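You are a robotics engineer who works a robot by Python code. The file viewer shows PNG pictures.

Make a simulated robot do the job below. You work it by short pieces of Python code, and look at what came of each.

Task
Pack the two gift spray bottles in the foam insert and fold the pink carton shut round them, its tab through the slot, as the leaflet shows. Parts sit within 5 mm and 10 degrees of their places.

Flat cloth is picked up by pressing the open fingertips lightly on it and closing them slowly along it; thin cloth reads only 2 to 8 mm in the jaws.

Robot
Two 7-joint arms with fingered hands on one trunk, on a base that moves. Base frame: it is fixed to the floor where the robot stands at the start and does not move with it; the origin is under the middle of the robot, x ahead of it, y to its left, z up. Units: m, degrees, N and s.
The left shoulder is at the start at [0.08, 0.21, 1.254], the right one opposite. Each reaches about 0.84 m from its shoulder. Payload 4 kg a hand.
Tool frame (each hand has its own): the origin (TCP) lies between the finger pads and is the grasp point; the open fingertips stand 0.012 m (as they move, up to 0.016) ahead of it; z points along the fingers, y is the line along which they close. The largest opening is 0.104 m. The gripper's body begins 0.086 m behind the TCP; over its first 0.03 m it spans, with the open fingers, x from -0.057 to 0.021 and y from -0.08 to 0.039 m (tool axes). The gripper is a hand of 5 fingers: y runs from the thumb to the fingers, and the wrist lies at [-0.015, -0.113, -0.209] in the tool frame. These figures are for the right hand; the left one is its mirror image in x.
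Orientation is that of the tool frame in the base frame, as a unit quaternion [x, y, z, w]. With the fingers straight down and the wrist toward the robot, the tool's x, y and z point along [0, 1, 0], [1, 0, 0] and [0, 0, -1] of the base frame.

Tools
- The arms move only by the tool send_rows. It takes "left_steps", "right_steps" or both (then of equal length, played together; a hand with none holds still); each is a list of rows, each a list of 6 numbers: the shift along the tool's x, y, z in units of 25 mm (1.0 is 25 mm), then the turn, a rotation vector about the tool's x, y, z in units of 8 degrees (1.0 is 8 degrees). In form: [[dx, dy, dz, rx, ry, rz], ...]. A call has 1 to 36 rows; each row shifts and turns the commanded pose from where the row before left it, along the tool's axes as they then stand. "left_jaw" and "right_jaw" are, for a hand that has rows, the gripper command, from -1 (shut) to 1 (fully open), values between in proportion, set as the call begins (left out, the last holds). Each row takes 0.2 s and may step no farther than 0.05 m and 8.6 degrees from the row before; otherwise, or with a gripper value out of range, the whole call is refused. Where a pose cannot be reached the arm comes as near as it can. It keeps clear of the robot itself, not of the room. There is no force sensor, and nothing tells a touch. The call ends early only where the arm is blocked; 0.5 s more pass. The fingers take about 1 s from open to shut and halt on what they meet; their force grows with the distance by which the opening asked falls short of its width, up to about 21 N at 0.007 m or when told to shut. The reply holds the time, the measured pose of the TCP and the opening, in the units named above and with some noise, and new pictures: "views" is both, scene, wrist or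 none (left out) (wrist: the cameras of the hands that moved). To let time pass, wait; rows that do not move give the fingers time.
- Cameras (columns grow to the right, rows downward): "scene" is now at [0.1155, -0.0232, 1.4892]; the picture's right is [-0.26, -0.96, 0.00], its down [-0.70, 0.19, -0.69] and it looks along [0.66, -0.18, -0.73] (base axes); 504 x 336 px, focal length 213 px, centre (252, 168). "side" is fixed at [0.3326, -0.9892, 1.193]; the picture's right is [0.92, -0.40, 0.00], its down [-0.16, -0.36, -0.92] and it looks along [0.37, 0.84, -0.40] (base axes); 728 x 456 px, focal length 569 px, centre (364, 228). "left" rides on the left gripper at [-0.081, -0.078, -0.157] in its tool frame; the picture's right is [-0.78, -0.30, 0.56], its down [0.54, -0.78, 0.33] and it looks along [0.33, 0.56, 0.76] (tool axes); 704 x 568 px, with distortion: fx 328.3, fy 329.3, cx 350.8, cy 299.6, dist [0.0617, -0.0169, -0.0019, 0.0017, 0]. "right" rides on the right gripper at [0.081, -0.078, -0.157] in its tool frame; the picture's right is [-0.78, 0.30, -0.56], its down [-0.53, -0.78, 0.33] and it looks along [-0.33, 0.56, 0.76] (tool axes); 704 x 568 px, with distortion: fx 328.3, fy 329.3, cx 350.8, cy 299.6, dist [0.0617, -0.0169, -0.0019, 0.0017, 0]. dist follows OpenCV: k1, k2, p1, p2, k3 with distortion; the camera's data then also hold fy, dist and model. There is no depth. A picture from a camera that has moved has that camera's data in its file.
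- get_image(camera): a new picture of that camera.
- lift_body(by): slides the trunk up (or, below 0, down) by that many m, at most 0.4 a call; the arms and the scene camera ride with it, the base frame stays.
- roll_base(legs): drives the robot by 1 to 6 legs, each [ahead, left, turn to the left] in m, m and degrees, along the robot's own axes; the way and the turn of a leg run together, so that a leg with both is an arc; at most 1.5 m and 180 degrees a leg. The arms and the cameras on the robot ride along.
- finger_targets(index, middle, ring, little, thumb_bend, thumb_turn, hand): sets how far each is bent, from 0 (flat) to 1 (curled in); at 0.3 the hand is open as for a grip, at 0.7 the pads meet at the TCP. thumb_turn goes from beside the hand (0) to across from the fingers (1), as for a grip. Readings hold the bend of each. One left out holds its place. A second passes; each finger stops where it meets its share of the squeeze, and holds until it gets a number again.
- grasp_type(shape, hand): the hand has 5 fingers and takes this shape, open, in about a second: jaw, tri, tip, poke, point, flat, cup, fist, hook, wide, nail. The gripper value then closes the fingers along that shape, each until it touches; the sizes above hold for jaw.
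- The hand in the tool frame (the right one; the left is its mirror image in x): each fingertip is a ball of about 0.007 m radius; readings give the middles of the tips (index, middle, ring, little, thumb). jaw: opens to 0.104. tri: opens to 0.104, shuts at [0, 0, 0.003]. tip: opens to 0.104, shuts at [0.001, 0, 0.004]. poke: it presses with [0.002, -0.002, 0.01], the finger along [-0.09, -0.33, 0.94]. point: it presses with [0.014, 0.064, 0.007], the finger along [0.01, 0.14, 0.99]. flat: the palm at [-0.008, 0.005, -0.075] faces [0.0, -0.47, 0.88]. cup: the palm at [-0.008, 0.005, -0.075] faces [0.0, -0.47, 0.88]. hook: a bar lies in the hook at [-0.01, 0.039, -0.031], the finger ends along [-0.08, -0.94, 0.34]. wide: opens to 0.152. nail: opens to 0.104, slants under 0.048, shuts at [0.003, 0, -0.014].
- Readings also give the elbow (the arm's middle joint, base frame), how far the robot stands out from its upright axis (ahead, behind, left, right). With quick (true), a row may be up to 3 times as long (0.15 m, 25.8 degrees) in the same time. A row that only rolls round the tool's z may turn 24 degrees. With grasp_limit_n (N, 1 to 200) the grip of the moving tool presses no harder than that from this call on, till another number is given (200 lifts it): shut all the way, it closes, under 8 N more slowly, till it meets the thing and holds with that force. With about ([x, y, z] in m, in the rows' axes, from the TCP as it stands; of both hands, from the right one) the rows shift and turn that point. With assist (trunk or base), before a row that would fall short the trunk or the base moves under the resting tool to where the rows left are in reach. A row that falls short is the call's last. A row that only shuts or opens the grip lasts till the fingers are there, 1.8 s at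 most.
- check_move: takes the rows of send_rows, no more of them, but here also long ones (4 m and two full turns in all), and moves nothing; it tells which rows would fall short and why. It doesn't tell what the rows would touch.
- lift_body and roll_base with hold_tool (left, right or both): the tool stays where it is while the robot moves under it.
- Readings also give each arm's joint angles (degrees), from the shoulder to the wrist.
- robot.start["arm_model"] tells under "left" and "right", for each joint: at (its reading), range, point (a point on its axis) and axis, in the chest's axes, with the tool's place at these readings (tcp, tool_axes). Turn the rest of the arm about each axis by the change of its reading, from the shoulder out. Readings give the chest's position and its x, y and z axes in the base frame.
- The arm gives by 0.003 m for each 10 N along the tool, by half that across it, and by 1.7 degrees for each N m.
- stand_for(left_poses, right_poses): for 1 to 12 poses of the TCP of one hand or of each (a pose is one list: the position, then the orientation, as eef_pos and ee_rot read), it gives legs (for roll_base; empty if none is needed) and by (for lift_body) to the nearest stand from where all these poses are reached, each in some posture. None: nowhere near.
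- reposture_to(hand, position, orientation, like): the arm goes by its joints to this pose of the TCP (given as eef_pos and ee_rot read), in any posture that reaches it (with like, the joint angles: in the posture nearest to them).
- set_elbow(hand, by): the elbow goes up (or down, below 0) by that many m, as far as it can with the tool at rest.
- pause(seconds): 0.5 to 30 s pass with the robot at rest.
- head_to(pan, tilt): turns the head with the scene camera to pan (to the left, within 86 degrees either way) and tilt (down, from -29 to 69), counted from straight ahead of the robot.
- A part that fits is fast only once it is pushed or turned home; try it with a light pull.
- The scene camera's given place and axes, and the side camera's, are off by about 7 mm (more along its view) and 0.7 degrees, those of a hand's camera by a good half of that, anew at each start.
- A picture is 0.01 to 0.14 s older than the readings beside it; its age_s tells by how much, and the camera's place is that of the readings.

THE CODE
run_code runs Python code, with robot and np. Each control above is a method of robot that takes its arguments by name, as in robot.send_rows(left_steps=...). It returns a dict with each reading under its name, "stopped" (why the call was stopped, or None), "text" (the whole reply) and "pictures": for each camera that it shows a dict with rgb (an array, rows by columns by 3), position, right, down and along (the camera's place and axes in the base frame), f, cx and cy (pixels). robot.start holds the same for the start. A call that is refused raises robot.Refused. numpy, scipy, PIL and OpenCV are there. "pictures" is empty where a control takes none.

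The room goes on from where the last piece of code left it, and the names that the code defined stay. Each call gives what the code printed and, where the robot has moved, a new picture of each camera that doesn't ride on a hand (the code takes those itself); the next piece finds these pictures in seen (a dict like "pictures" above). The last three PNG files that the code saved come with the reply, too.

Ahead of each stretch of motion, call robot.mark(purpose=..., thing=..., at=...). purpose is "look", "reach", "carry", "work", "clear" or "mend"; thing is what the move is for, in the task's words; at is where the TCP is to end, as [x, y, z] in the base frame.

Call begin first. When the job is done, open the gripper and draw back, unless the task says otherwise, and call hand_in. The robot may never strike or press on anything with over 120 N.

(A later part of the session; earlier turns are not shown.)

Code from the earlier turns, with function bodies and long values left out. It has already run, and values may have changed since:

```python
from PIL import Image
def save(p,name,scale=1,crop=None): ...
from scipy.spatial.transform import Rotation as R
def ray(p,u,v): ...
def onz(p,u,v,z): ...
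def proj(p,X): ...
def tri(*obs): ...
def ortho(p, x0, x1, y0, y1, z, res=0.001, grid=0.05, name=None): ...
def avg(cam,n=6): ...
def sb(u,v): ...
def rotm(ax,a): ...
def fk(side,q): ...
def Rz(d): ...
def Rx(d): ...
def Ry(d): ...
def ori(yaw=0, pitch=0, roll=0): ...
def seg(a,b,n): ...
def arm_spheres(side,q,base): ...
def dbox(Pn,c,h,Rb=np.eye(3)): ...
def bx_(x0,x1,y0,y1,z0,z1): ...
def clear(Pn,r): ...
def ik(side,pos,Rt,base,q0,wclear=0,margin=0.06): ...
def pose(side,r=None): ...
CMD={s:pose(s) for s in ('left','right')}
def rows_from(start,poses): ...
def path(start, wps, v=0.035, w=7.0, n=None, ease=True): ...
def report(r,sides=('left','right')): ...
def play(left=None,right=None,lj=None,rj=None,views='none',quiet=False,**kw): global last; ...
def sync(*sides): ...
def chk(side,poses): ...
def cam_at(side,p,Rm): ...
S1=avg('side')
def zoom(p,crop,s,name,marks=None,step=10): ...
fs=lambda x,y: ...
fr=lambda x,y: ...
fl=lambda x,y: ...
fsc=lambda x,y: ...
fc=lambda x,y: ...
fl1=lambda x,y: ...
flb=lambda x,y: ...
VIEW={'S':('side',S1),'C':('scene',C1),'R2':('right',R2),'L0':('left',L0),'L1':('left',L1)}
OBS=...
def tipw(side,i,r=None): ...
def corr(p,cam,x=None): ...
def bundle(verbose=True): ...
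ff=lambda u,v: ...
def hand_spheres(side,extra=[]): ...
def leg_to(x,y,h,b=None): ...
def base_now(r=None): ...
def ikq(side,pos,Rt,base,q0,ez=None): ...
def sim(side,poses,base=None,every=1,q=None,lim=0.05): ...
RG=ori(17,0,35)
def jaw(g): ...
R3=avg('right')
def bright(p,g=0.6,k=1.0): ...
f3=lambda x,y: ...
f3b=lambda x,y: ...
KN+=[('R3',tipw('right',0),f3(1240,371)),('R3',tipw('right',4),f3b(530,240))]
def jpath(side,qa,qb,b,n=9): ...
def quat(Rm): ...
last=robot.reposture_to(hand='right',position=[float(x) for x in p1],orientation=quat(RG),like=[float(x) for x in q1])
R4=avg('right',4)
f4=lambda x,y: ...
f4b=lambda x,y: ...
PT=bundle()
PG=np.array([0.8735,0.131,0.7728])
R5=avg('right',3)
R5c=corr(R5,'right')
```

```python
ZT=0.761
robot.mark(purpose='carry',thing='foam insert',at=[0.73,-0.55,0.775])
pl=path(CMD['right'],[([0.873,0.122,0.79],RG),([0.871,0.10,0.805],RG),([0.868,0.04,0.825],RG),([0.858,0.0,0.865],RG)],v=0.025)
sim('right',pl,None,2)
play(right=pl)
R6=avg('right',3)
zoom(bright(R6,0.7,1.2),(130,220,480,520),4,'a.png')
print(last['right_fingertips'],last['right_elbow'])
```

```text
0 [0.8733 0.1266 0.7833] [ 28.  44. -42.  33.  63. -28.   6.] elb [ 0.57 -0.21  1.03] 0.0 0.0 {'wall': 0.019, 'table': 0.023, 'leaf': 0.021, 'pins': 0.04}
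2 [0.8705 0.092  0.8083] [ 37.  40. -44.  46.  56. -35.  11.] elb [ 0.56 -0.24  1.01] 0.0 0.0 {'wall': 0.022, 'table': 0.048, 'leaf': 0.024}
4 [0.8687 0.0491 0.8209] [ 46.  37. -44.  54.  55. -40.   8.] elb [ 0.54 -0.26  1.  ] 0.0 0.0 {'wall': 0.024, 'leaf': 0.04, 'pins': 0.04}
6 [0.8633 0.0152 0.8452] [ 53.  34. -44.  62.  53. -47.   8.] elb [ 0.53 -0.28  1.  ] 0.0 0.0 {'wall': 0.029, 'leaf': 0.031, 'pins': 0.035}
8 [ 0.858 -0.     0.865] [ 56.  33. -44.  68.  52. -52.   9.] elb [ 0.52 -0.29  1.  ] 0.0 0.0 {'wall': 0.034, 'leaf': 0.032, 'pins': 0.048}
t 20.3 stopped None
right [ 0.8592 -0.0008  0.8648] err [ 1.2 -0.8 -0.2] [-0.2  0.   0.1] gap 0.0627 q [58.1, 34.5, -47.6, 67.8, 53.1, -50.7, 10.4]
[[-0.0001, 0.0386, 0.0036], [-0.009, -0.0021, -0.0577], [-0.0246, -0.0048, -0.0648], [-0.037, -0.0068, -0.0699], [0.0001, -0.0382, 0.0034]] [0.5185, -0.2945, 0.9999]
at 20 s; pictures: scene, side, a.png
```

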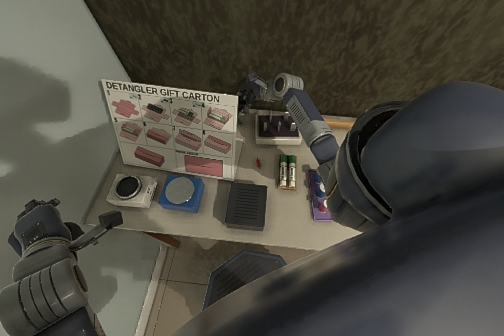

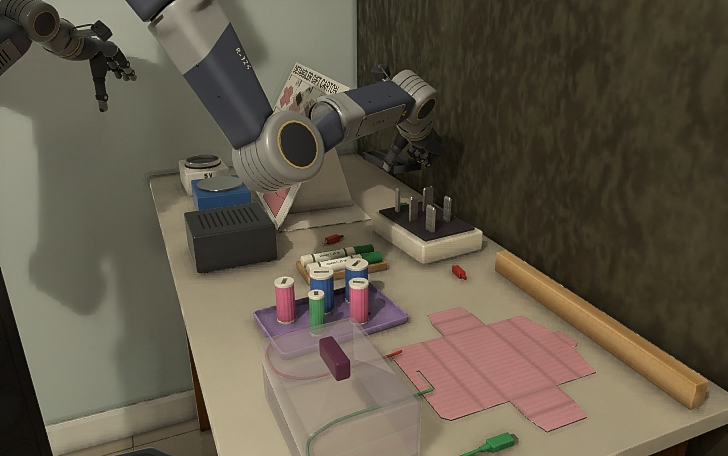

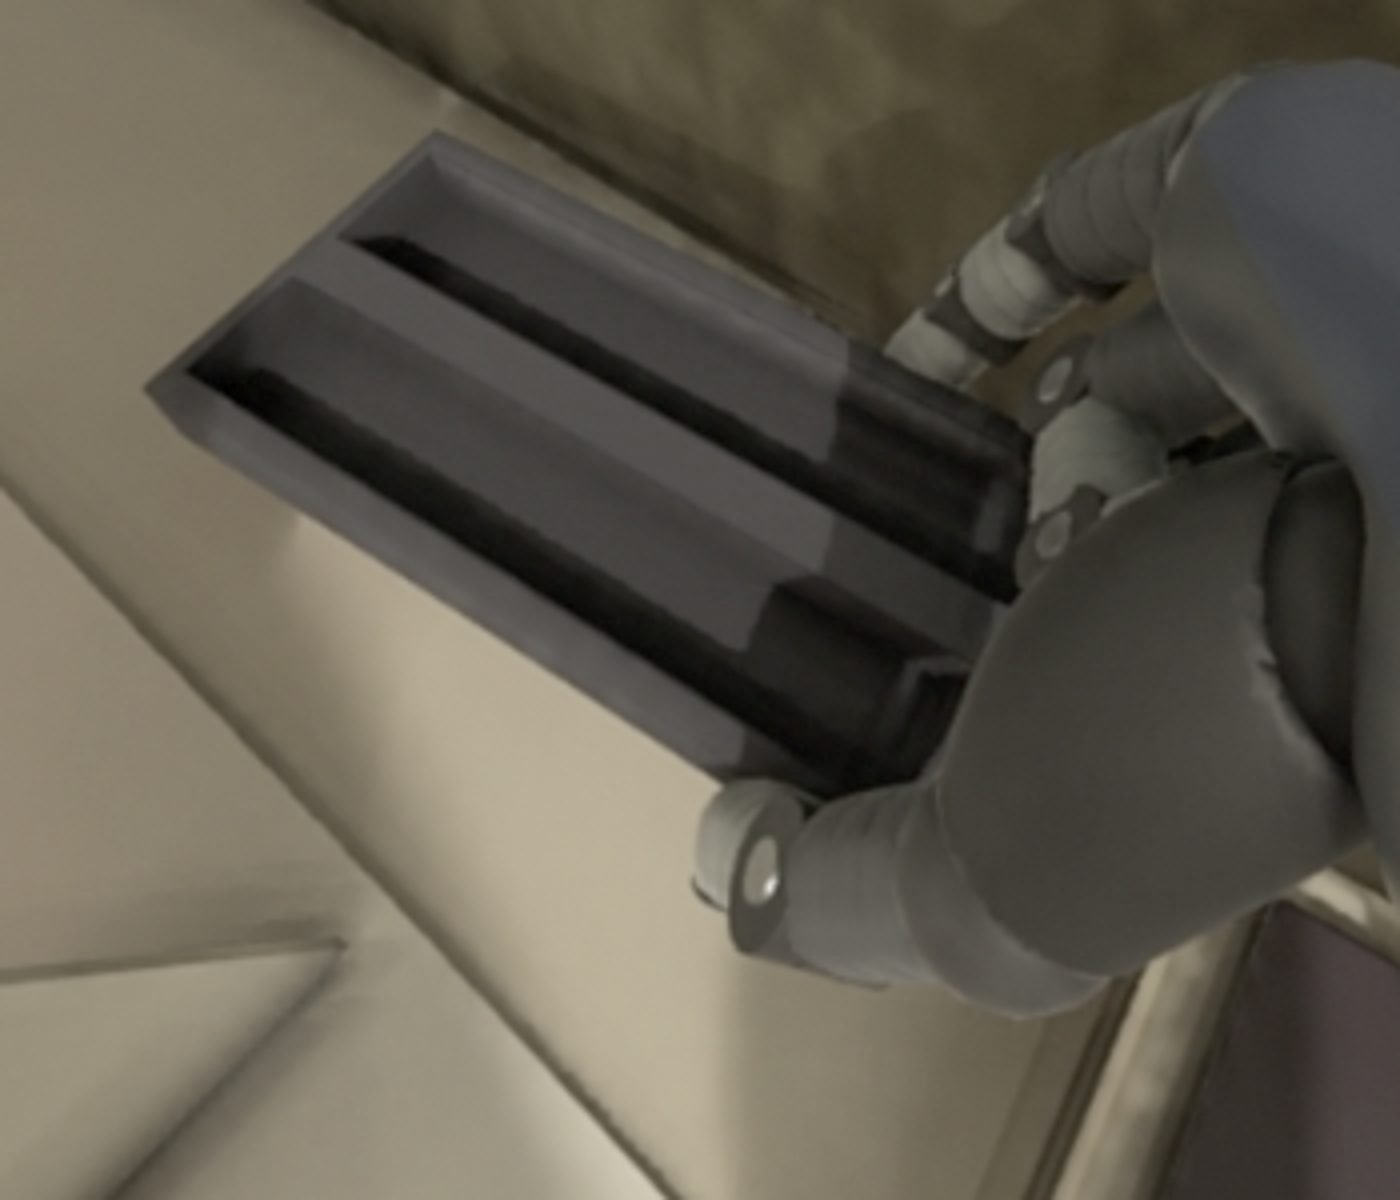

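```python
pl=path(CMD['right'],[([0.85,-0.04,0.90],RG),([0.80,-0.2,0.905],RG),([0.75,-0.38,0.89],RG)],v=0.042)
q=sim('right',pl,None,3)
r=robot.check_move(right_steps=rows_from(CMD['right'],pl));print(r['text'][:200])
b=base_now()
for t in (0.33,0.66,1):
    bb=(b[0]+t*(0.215-b[0]),b[1]+t*(-0.36-b[1]),b[2]+t*(2-b[2]),b[3]);q=sim('right',[pl[-1]],bb,1,q)
sim('right',path(pl[-1],[([0.73,-0.55,0.80],RG),([0.73,-0.55,0.773],RG)]),bb,3,q)
if 'every row is in reach' in r['text']:
    play(right=pl)
    print(last['right_elbow'])
```

```text
0 [ 0.8556 -0.0136  0.8813] [ 60.  34. -47.  71.  53. -54.  11.] elb [ 0.52 -0.3   1.  ] 0.0 0.0 {'wall': 0.037, 'leaf': 0.043, 'pins': 0.048}
3 [ 0.8278 -0.1145  0.9038] [ 77.  29. -44.  81.  56. -68.  -0.] elb [ 0.47 -0.32  0.99] 0.0 0.0 {}
6 [ 0.7918 -0.228   0.9045] [ 92.  27. -40.  83.  61. -81. -15.] elb [ 0.44 -0.34  0.98] 0.0 0.0 {}
9 [ 0.7608 -0.3391  0.8955] [103.  32. -36.  73.  67. -91. -29.] elb [ 0.43 -0.37  0.99] 0.0 0.0 {}
11 [ 0.75 -0.38  0.89] [105.  35. -34.  67.  68. -93. -34.] elb [ 0.43 -0.38  1.  ] 0.0 0.0 {}
every row is in reach
right fingertips at the last pose, as now bent (base frame): [[0.786, -0.367, 0.887], [0.759, -0.42, 0.933], [0.762, -0.437, 0.929], [0.765, -0.449, 0.927], [0.713, -0.389, 0.888
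0 [ 0.75 -0.38  0.89] [ 89.  25. -44.  82.  64. -84. -20.] elb [ 0.4  -0.46  0.98] 0.0 0.0 {}
0 [ 0.75 -0.38  0.89] [ 66.  24. -52.  86.  58. -71.  -6.] elb [ 0.39 -0.56  0.98] 0.0 0.0 {}
0 [ 0.75 -0.38  0.89] [ 34.  30. -54.  81.  53. -58.  10.] elb [ 0.41 -0.65  0.99] 0.0 0.0 {}
0 [ 0.7469 -0.4066  0.889 ] [ 38.  29. -53.  82.  55. -61.   6.] elb [ 0.4  -0.66  0.99] 0.0 0.0 {}
3 [ 0.7334 -0.5214  0.8507] [ 53.  26. -49.  75.  63. -68. -16.] elb [ 0.36 -0.67  0.98] 0.0 0.0 {}
6 [ 0.73   -0.55    0.7858] [ 53.  26. -48.  62.  68. -64. -30.] elb [ 0.36 -0.67  0.98] 0.0 0.0 {'table': 0.026}
7 [ 0.73  -0.55   0.773] [ 52.  26. -48.  59.  69. -62. -32.] elb [ 0.37 -0.67  0.98] 0.0 0.0 {'table': 0.013}
t 23.1 stopped None
right [ 0.7524 -0.3804  0.8897] err [ 2.4 -0.4 -0.3] [0.1 0.1 0.2] gap 0.0626 q [94.4, 32.3, -15.2, 66.9, 57.9, -98.8, -37.4]
[0.4541, -0.3525, 0.9919]
at 23 s; pictures: scene, side
```

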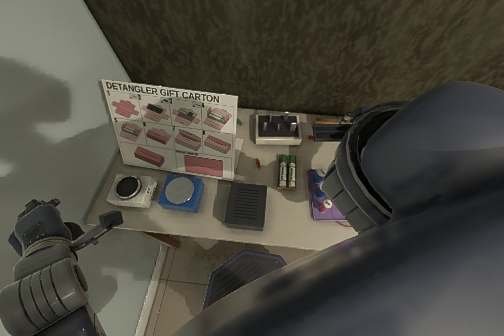

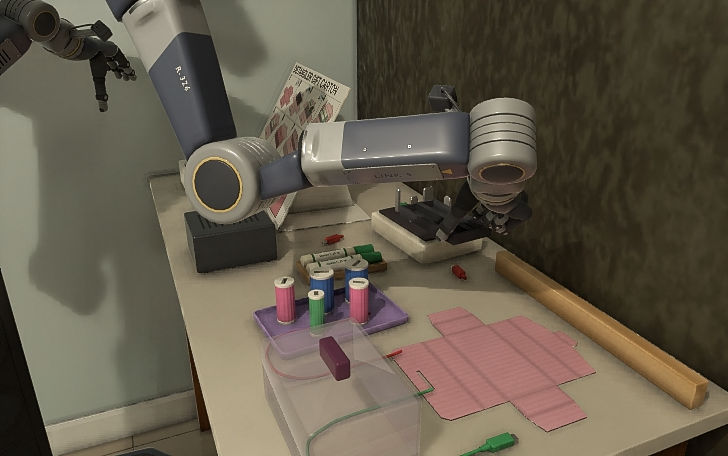

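```python
R7=avg('right',3)
bxy=last['robot x, y, heading']
lg=leg_to(0.21,-0.355,2,(bxy[0],bxy[1],bxy[2],0));print(lg)
last=robot.roll_base(legs=[lg],hold_tool='right');print(last['text'])
sync()
R8=avg('right',4);L2=avg('left',6);S4=avg('side',4);C3=avg('scene',4)
save(R8,'a.png',2);save(L2,'b.png',2)
```

```text
[-0.054813670735966775, -0.2272212127000976, -38.1]
t: 29.3
left_eef_pos: [0.6113, -0.1332, 0.9986]
left_ee_rot: [0.581, 0.791, 0.152, 0.113]
left_finger_gap: 0.1036
left_shape: jaw
left_bend: [0.3, 0.3, 0.3, 0.3, 0.3, 0.97]
left_fingertips: [[-0.0067, 0.0575, 0.0031], [0.0112, 0.0586, 0.0035], [0.0281, 0.0601, -0.0001], [0.0431, 0.0568, -0.0185], [-0.0001, -0.0588, 0.0024]]
left_joint angles: [-9.0, -12.9, -3.9, 137.3, -25.7, -70.2, 23.9]
left_elbow: [0.1978, -0.1313, 0.9663]
right_eef_pos: [0.7537, -0.3836, 0.8888]
right_ee_rot: [0.567, 0.767, 0.18, -0.242]
right_finger_gap: 0.0631
right_shape: tip
right_bend: [0.45, 1.0, 1.0, 1.0, 0.46, 1.0]
right_fingertips: [[-0.0001, 0.0386, 0.0036], [-0.009, -0.0021, -0.0577], [-0.0248, -0.0048, -0.0657], [-0.037, -0.0068, -0.0699], [-0.0003, -0.0383, 0.0028]]
right_joint angles: [29.4, 27.5, -43.5, 80.1, 50.7, -61.8, 5.8]
right_elbow: [0.4023, -0.6332, 0.982]
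trunk travel left (down, up): [-0.629, 0.211]
robot x, y, heading: [0.2098, -0.3576, 2.0]
stands out: [0.6, 0.27, 0.284, 0.347]
chest position: [0.2128, -0.3561, 1.2536]
chest axes: [[0.9993, 0.0378, -0.0017], [-0.0378, 0.9993, 0.0002], [0.0017, -0.0002, 1.0]]
head pan, tilt: [-35.1, 61.9]
at 29 s; pictures: scene, side, a.png, b.png
```

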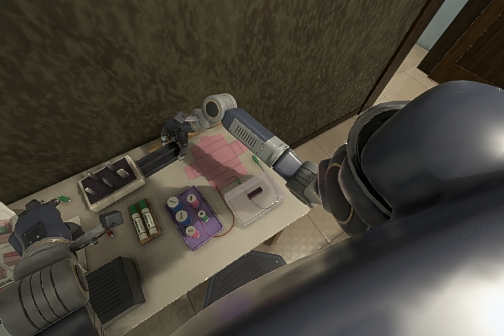

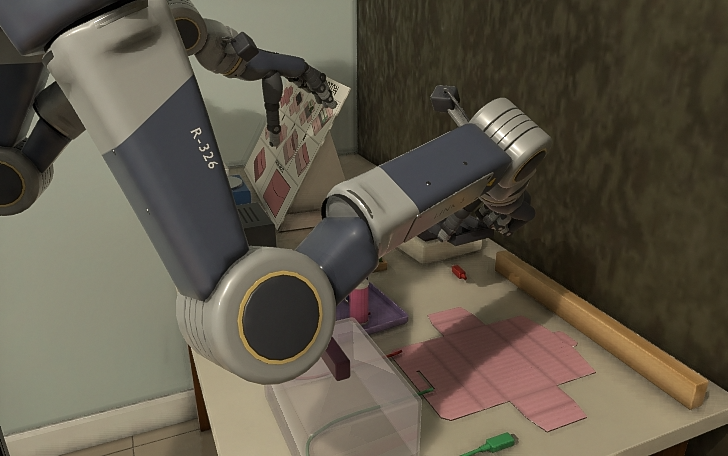

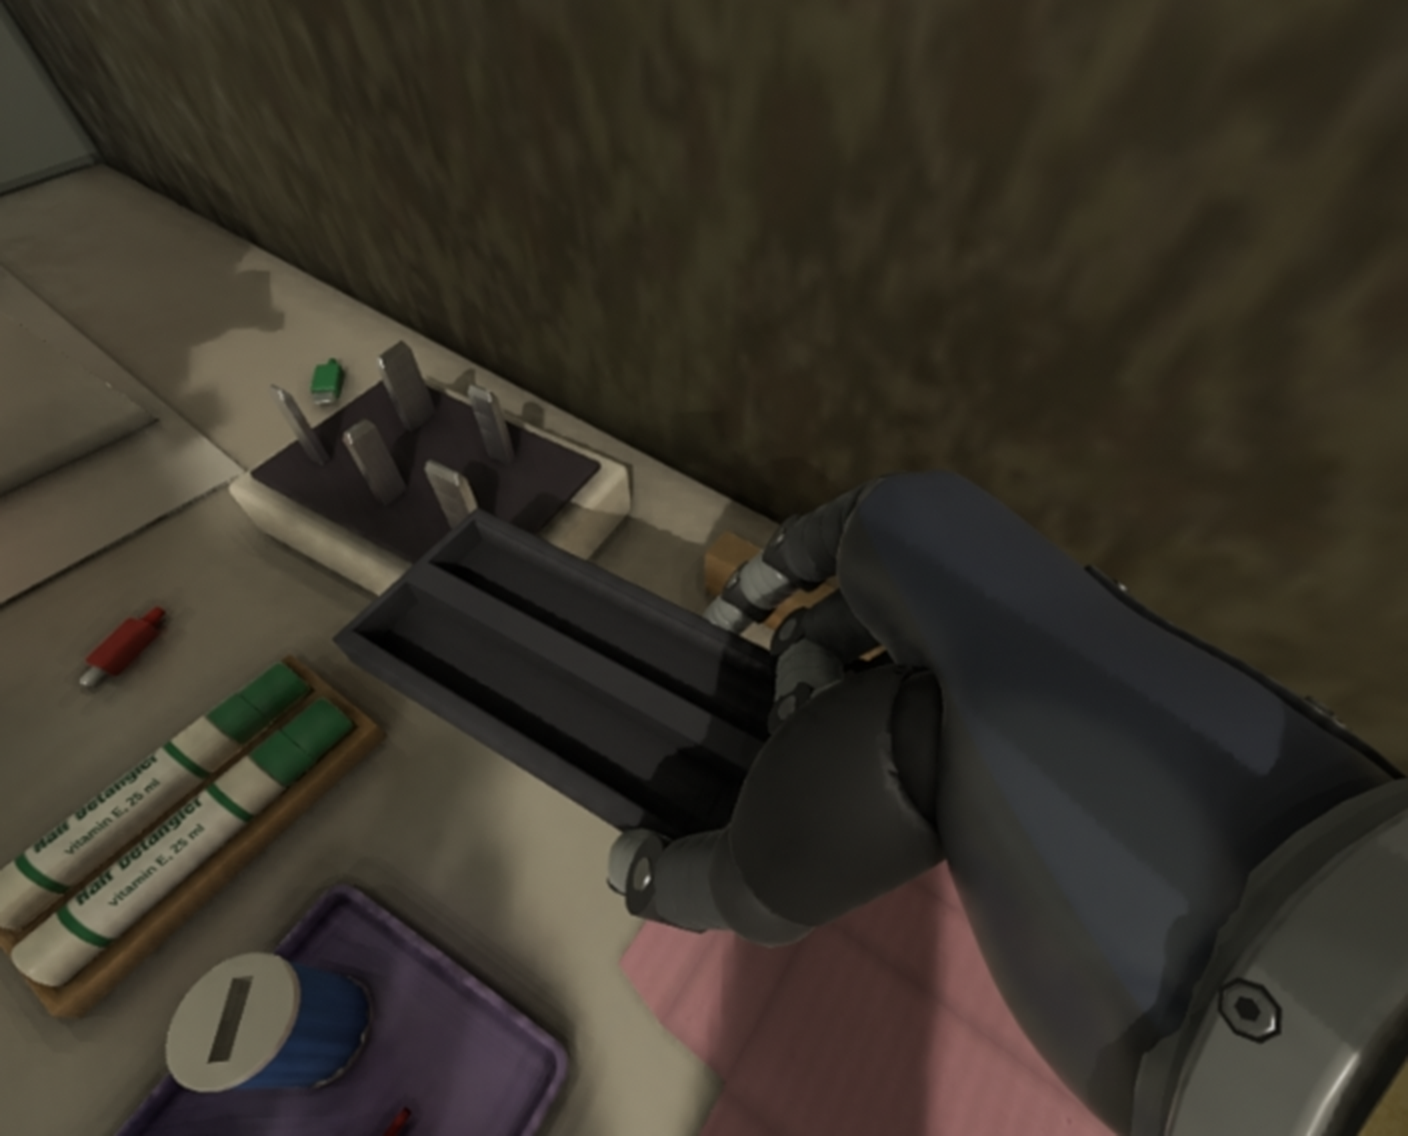

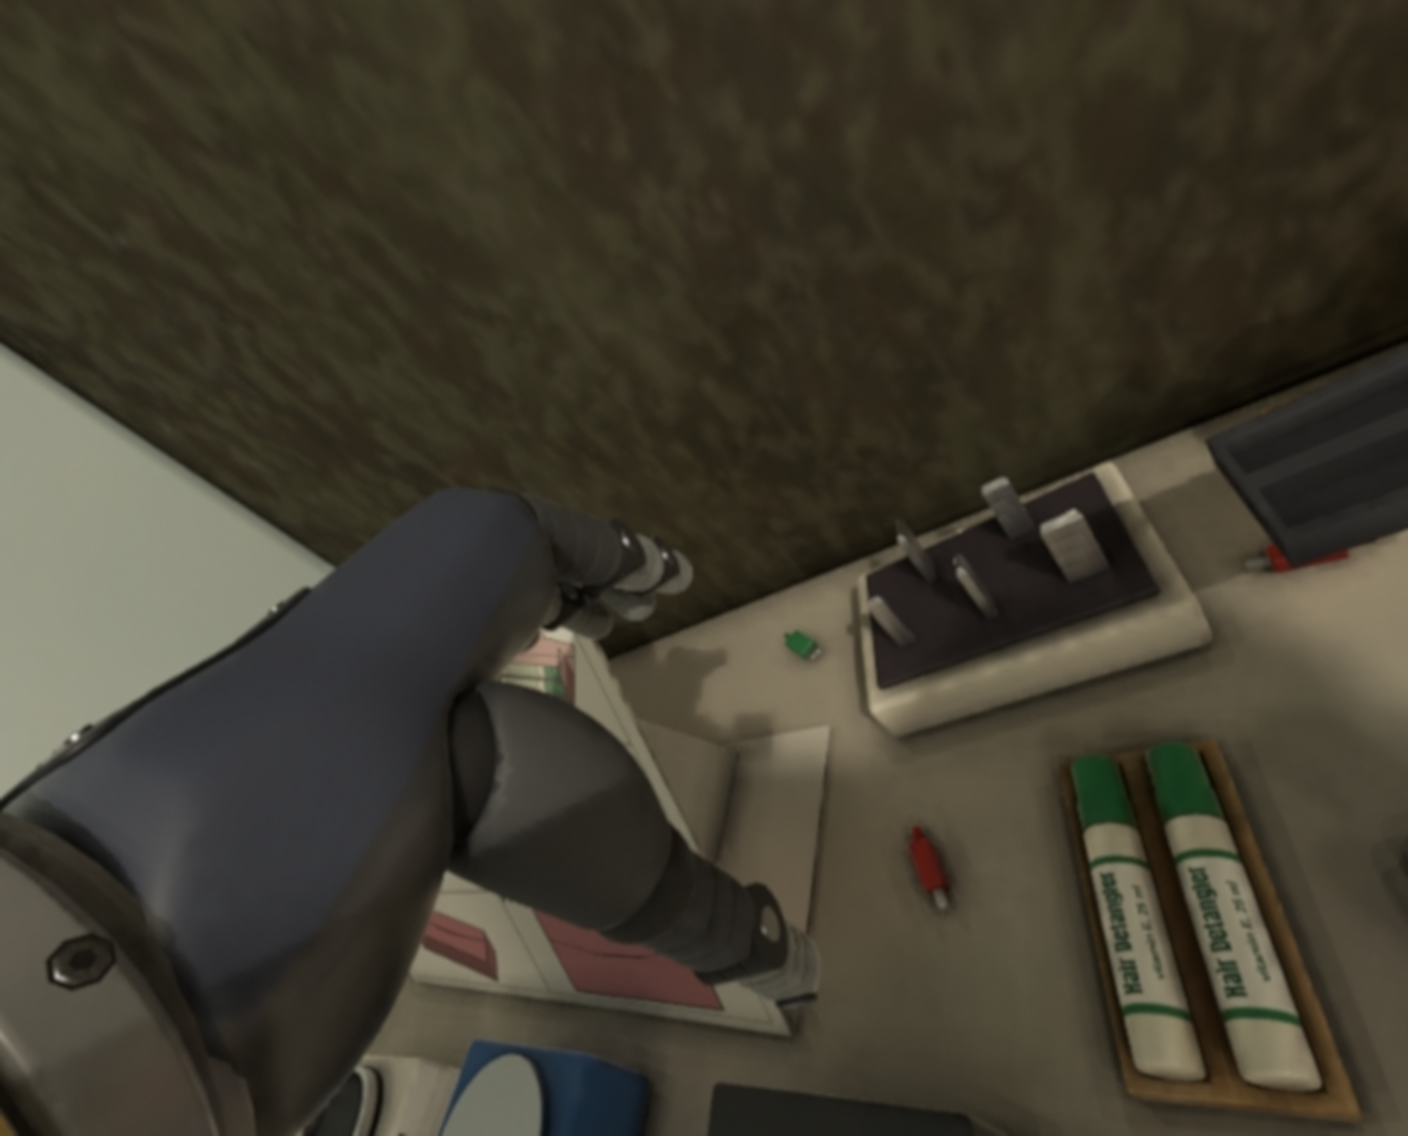

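```python
zoom(bright(R8,0.7,1.3),(0,160,380,540),4,'a.png')
zoom(bright(L2,0.7,1.3),(380,200,704,568),4,'b.png')
```

```text
at 29 s; pictures: a.png, b.png
```

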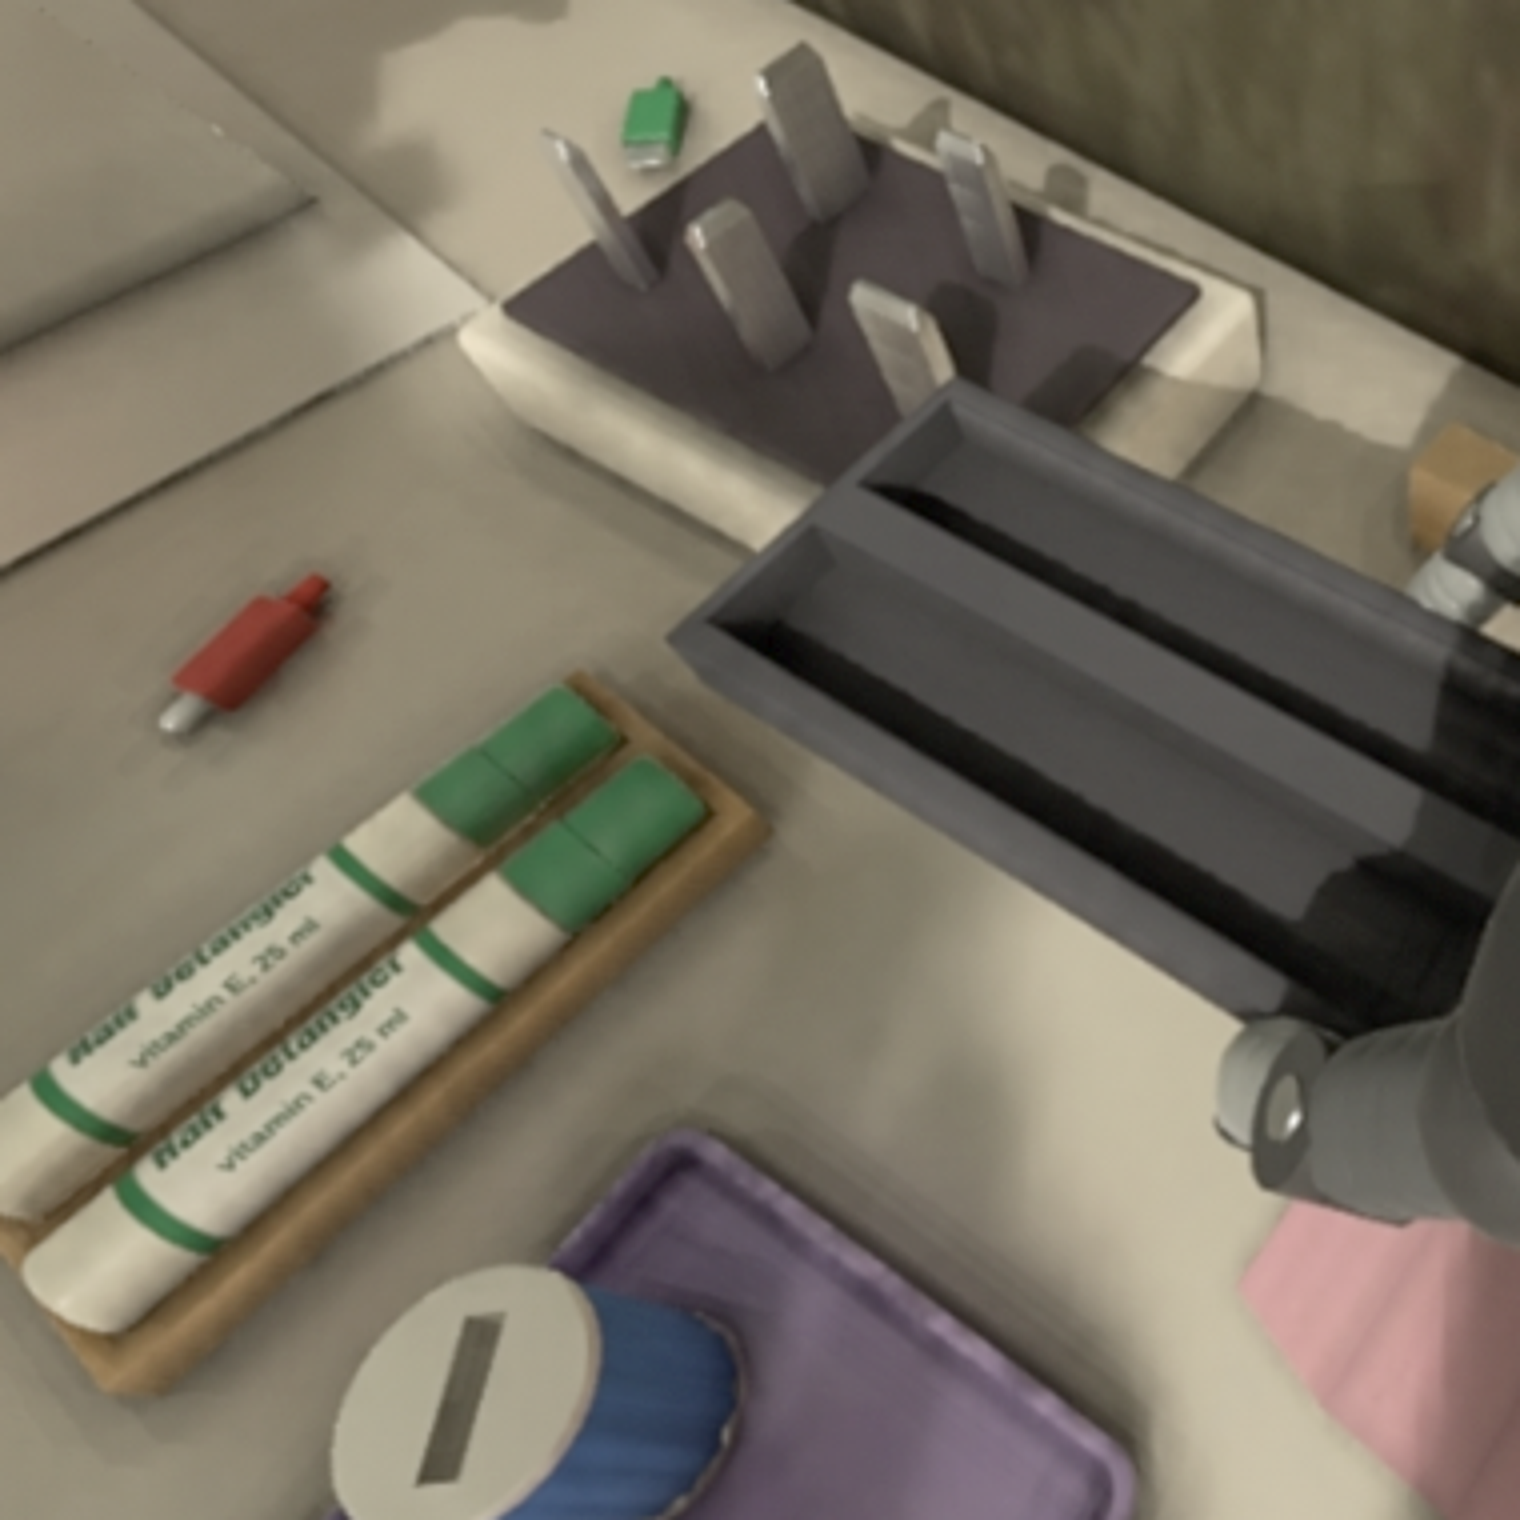

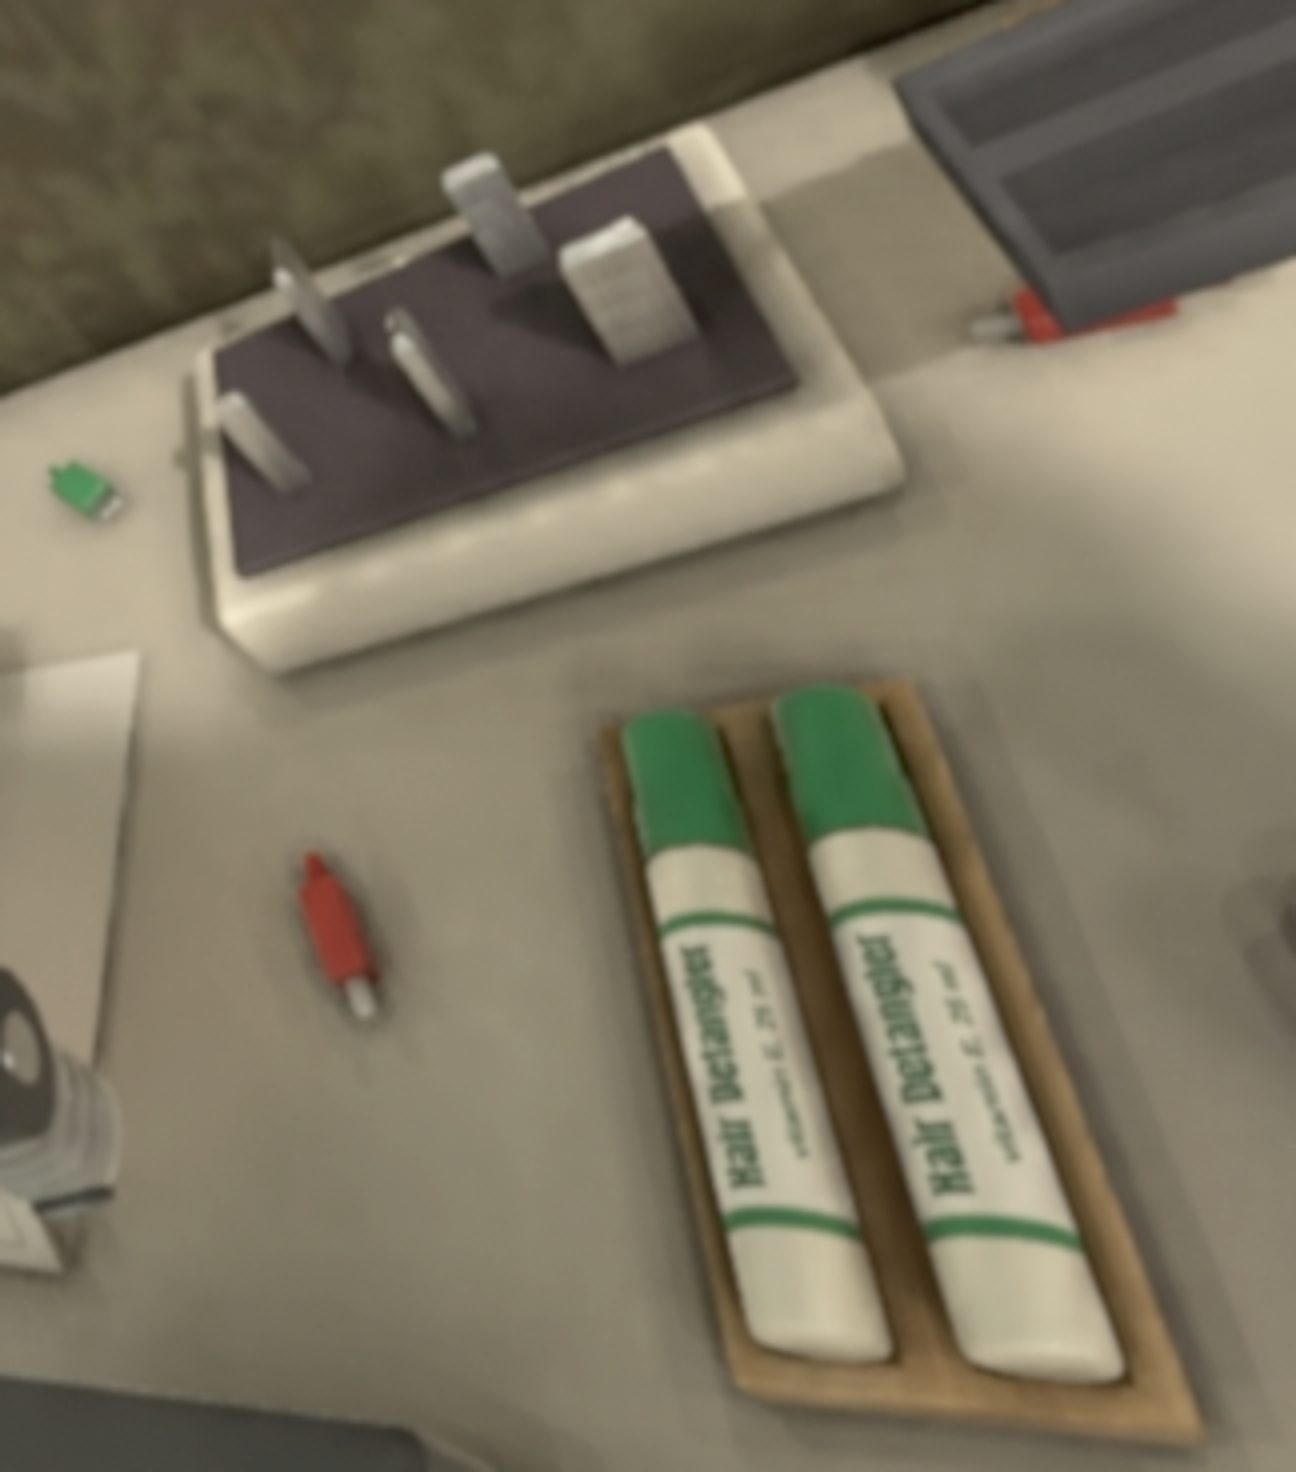

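```python
f8=lambda x,y:(x/4,160+y/4);fl2=lambda x,y:(380+x/4,200+y/4)
VIEW['R8']=('right',R8);VIEW['L2']=('left',L2)
OBS['pad_nl'].update(R8=f8(501,307),L2=fl2(238,574))
OBS['pad_fr'].update(R8=f8(1201,289),L2=fl2(668,147))
OBS['pad_nr'].update(L2=fl2(799,380));OBS['pad_fl'].update(L2=fl2(213,353))
OBS['plug1'].update(R8=f8(246,652),L2=fl2(337,932))
OBS['lf_base'].update(L2=fl2(139,651))
OBS['gus'].update(R8=f8(318,201))
OBS['sp1'].update(R8=f8(461,1399))
OBS['T_c1'].update(R8=f8(1288,1205)) if False else None
OBS['T_c2'].update(R8=f8(1239,1288))
OBS['hf_fl']={'R8':f8(956,374),'L2':fl2(893,80)}
OBS['hf_nlb']={'R8':f8(708,684),'L2':fl2(1069,332)}
OBS['hf_g3']={'R8':f8(706,621),'L2':fl2(1056,253)}
OBS['hf_g4']={'R8':f8(812,525),'L2':fl2(998,179)}
OBS['tray_fl']={'R8':f8(578,672),'L2':fl2(599,727)}
OBS['tray_fr']={'R8':f8(760,815),'L2':fl2(911,682)}
OBS['tray_nr']={'R8':f8(108,1385),'L2':fl2(1204,1432)}
OBS.pop('g5')
KN+=[('L2',tipw('left',0),(665/2+5,570/2))] if False else []
PT=bundle()
for k,v in PT.items():
    if k[:2] in('hf','tr','T_'):print(k,v)
Sc=corr(S1,'side');ZT=0.761
cc=[onz(Sc,*fsc(*a),ZT+0.001) for a in [(443,277),(695,208),(1122,573),(836,665)]]
print(np.array(cc),np.mean(cc,0))
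ortho_old=ortho
def ortho(p,*a,**k):
    q=dict(p);q['cx']=p['cx']-0.5;q['cy']=p['cy']-0.5
    return ortho_old(q,*a,**k)
ortho(corr(L2,'left'),0.56,0.74,-0.25,-0.12,0.781,0.0002,grid=0.01,name='a.png');
```

```text
psu_fr S [0.0465 0.9253]
psu_fr R2 [-0.1474 -1.0143]
T_foam_fr S [ 0.9206 -0.0152]
gus S [0.2538 1.7276]
tray_nr R8 [0.074  2.6783]
known S [-0.0043 -1.3326]
known S [-2.4047  0.2319]
side [-2.3 -0.9 -1.4] [0.52 0.47 0.36]
scene [ 0.5 -2.3  6.7] [0.32 0.28 0.23]
left [ 0.9 -4.6  0.9] [ 0.   -0.12  0.35]
right [ 2.6 -2.5  1. ] [-0.   -0.24 -0.32]
zt 0.7628680283575326
T_c1 [ 0.7558 -0.3867  0.763 ]
T_c2 [ 0.7013 -0.3861  0.7628]
T_c3 [ 0.8226 -0.4429  0.7629]
T_foam_nr [0.8407 0.1039 0.7628]
T_foam_fr [0.9043 0.1045 0.7629]
hf_fl [ 0.7789 -0.2738  0.8894]
hf_nlb [ 0.715  -0.2785  0.8754]
hf_g3 [ 0.7201 -0.2807  0.8899]
hf_g4 [ 0.7417 -0.2795  0.8898]
tray_fl [ 0.7137 -0.1689  0.776 ]
tray_fr [ 0.7135 -0.2338  0.773 ]
tray_nr [ 0.5756 -0.2315  0.7752]
[[ 0.6947 -0.4405  0.762 ]
 [ 0.763  -0.4404  0.762 ]
 [ 0.7614 -0.5845  0.762 ]
 [ 0.6934 -0.5832  0.762 ]] [ 0.7281 -0.5122  0.762 ]
at 29 s; pictures: a.png
```

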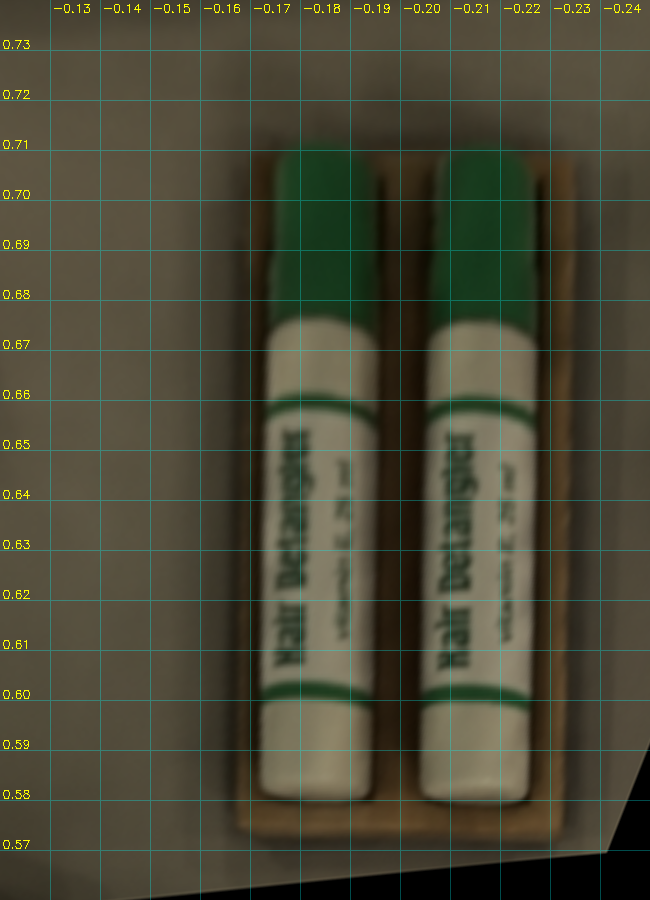

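```python
a=ortho(bright(corr(R8,'right'),0.6,1.5),0.70,0.80,-0.42,-0.26,0.8905,0.0002,grid=0.01)
b_=ortho(bright(corr(L2,'left'),0.6,1.5),0.70,0.80,-0.42,-0.26,0.8905,0.0002,grid=0.01)
Image.fromarray(np.vstack([a,b_])).save('a.png')
print(pose('right'),R.from_matrix(pose('right')[1]@RG.T).as_rotvec()*57.3)
```

```text
(array([ 0.7537, -0.3836,  0.8888]), array([[-0.2405,  0.9562, -0.167 ],
       [ 0.7821,  0.2927,  0.5501],
       [ 0.5749,  0.0017, -0.8182]])) [ 0.1184 -0.0651  0.0226]
at 29 s; pictures: a.png
```

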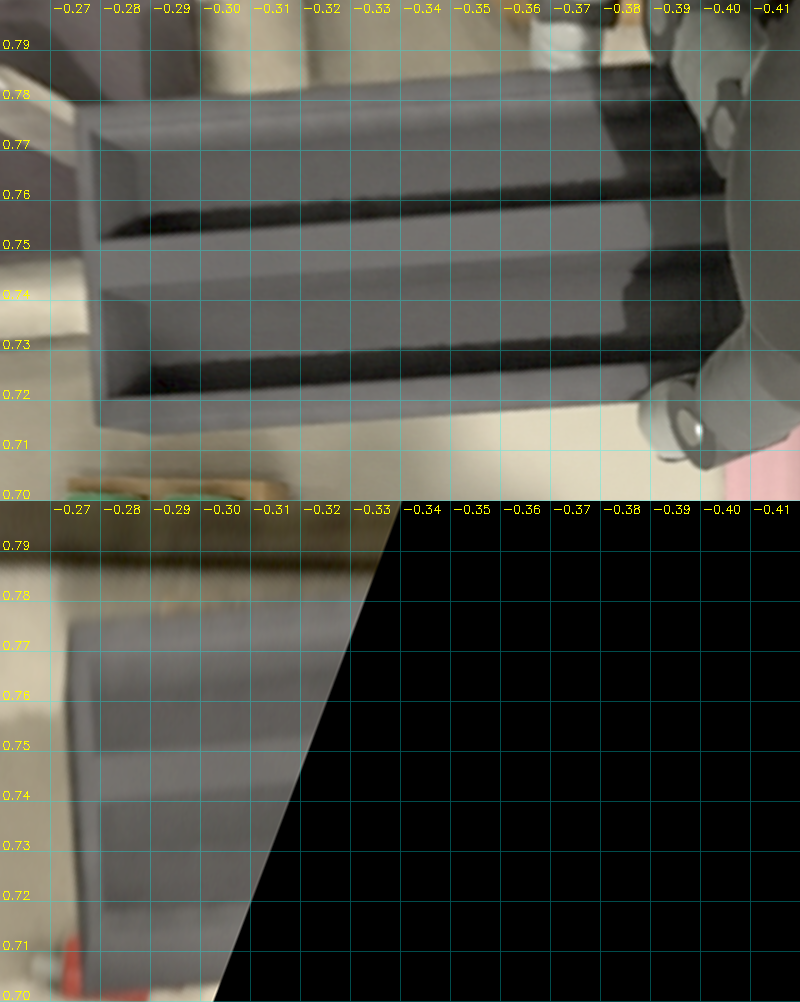

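```python
RP=Rz(-4.4)@RG;PP=np.array([0.727,-0.552,0.7735])
robot.mark(purpose='carry',thing='foam insert',at=list(map(float,PP)))
pl=path(CMD['right'],[([0.732,-0.53,0.84],RP),(PP+[0,0,0.008],RP)],v=0.035)
play(right=pl)
R9=avg('right',4);S5=avg('side',3)
a=ortho(bright(corr(R9,'right'),0.7,1.3),0.66,0.80,-0.60,-0.37,0.763,0.0002,grid=0.01)
b_=ortho(bright(corr(R9,'right'),0.7,1.3),0.66,0.80,-0.60,-0.37,0.7835,0.0002,grid=0.01)
Image.fromarray(np.vstack([a,b_])).save('a.png');save(R9,'b.png',2)
```

```text
t 31.3 stopped None
right [ 0.7257 -0.5538  0.7805] err [-1.3 -1.8 -1. ] [-0.1 -0.   0.1] gap 0.0631 q [49.4, 20.9, -37.0, 64.7, 61.0, -65.1, -29.5]
at 31 s; pictures: scene, side, a.png, b.png
```

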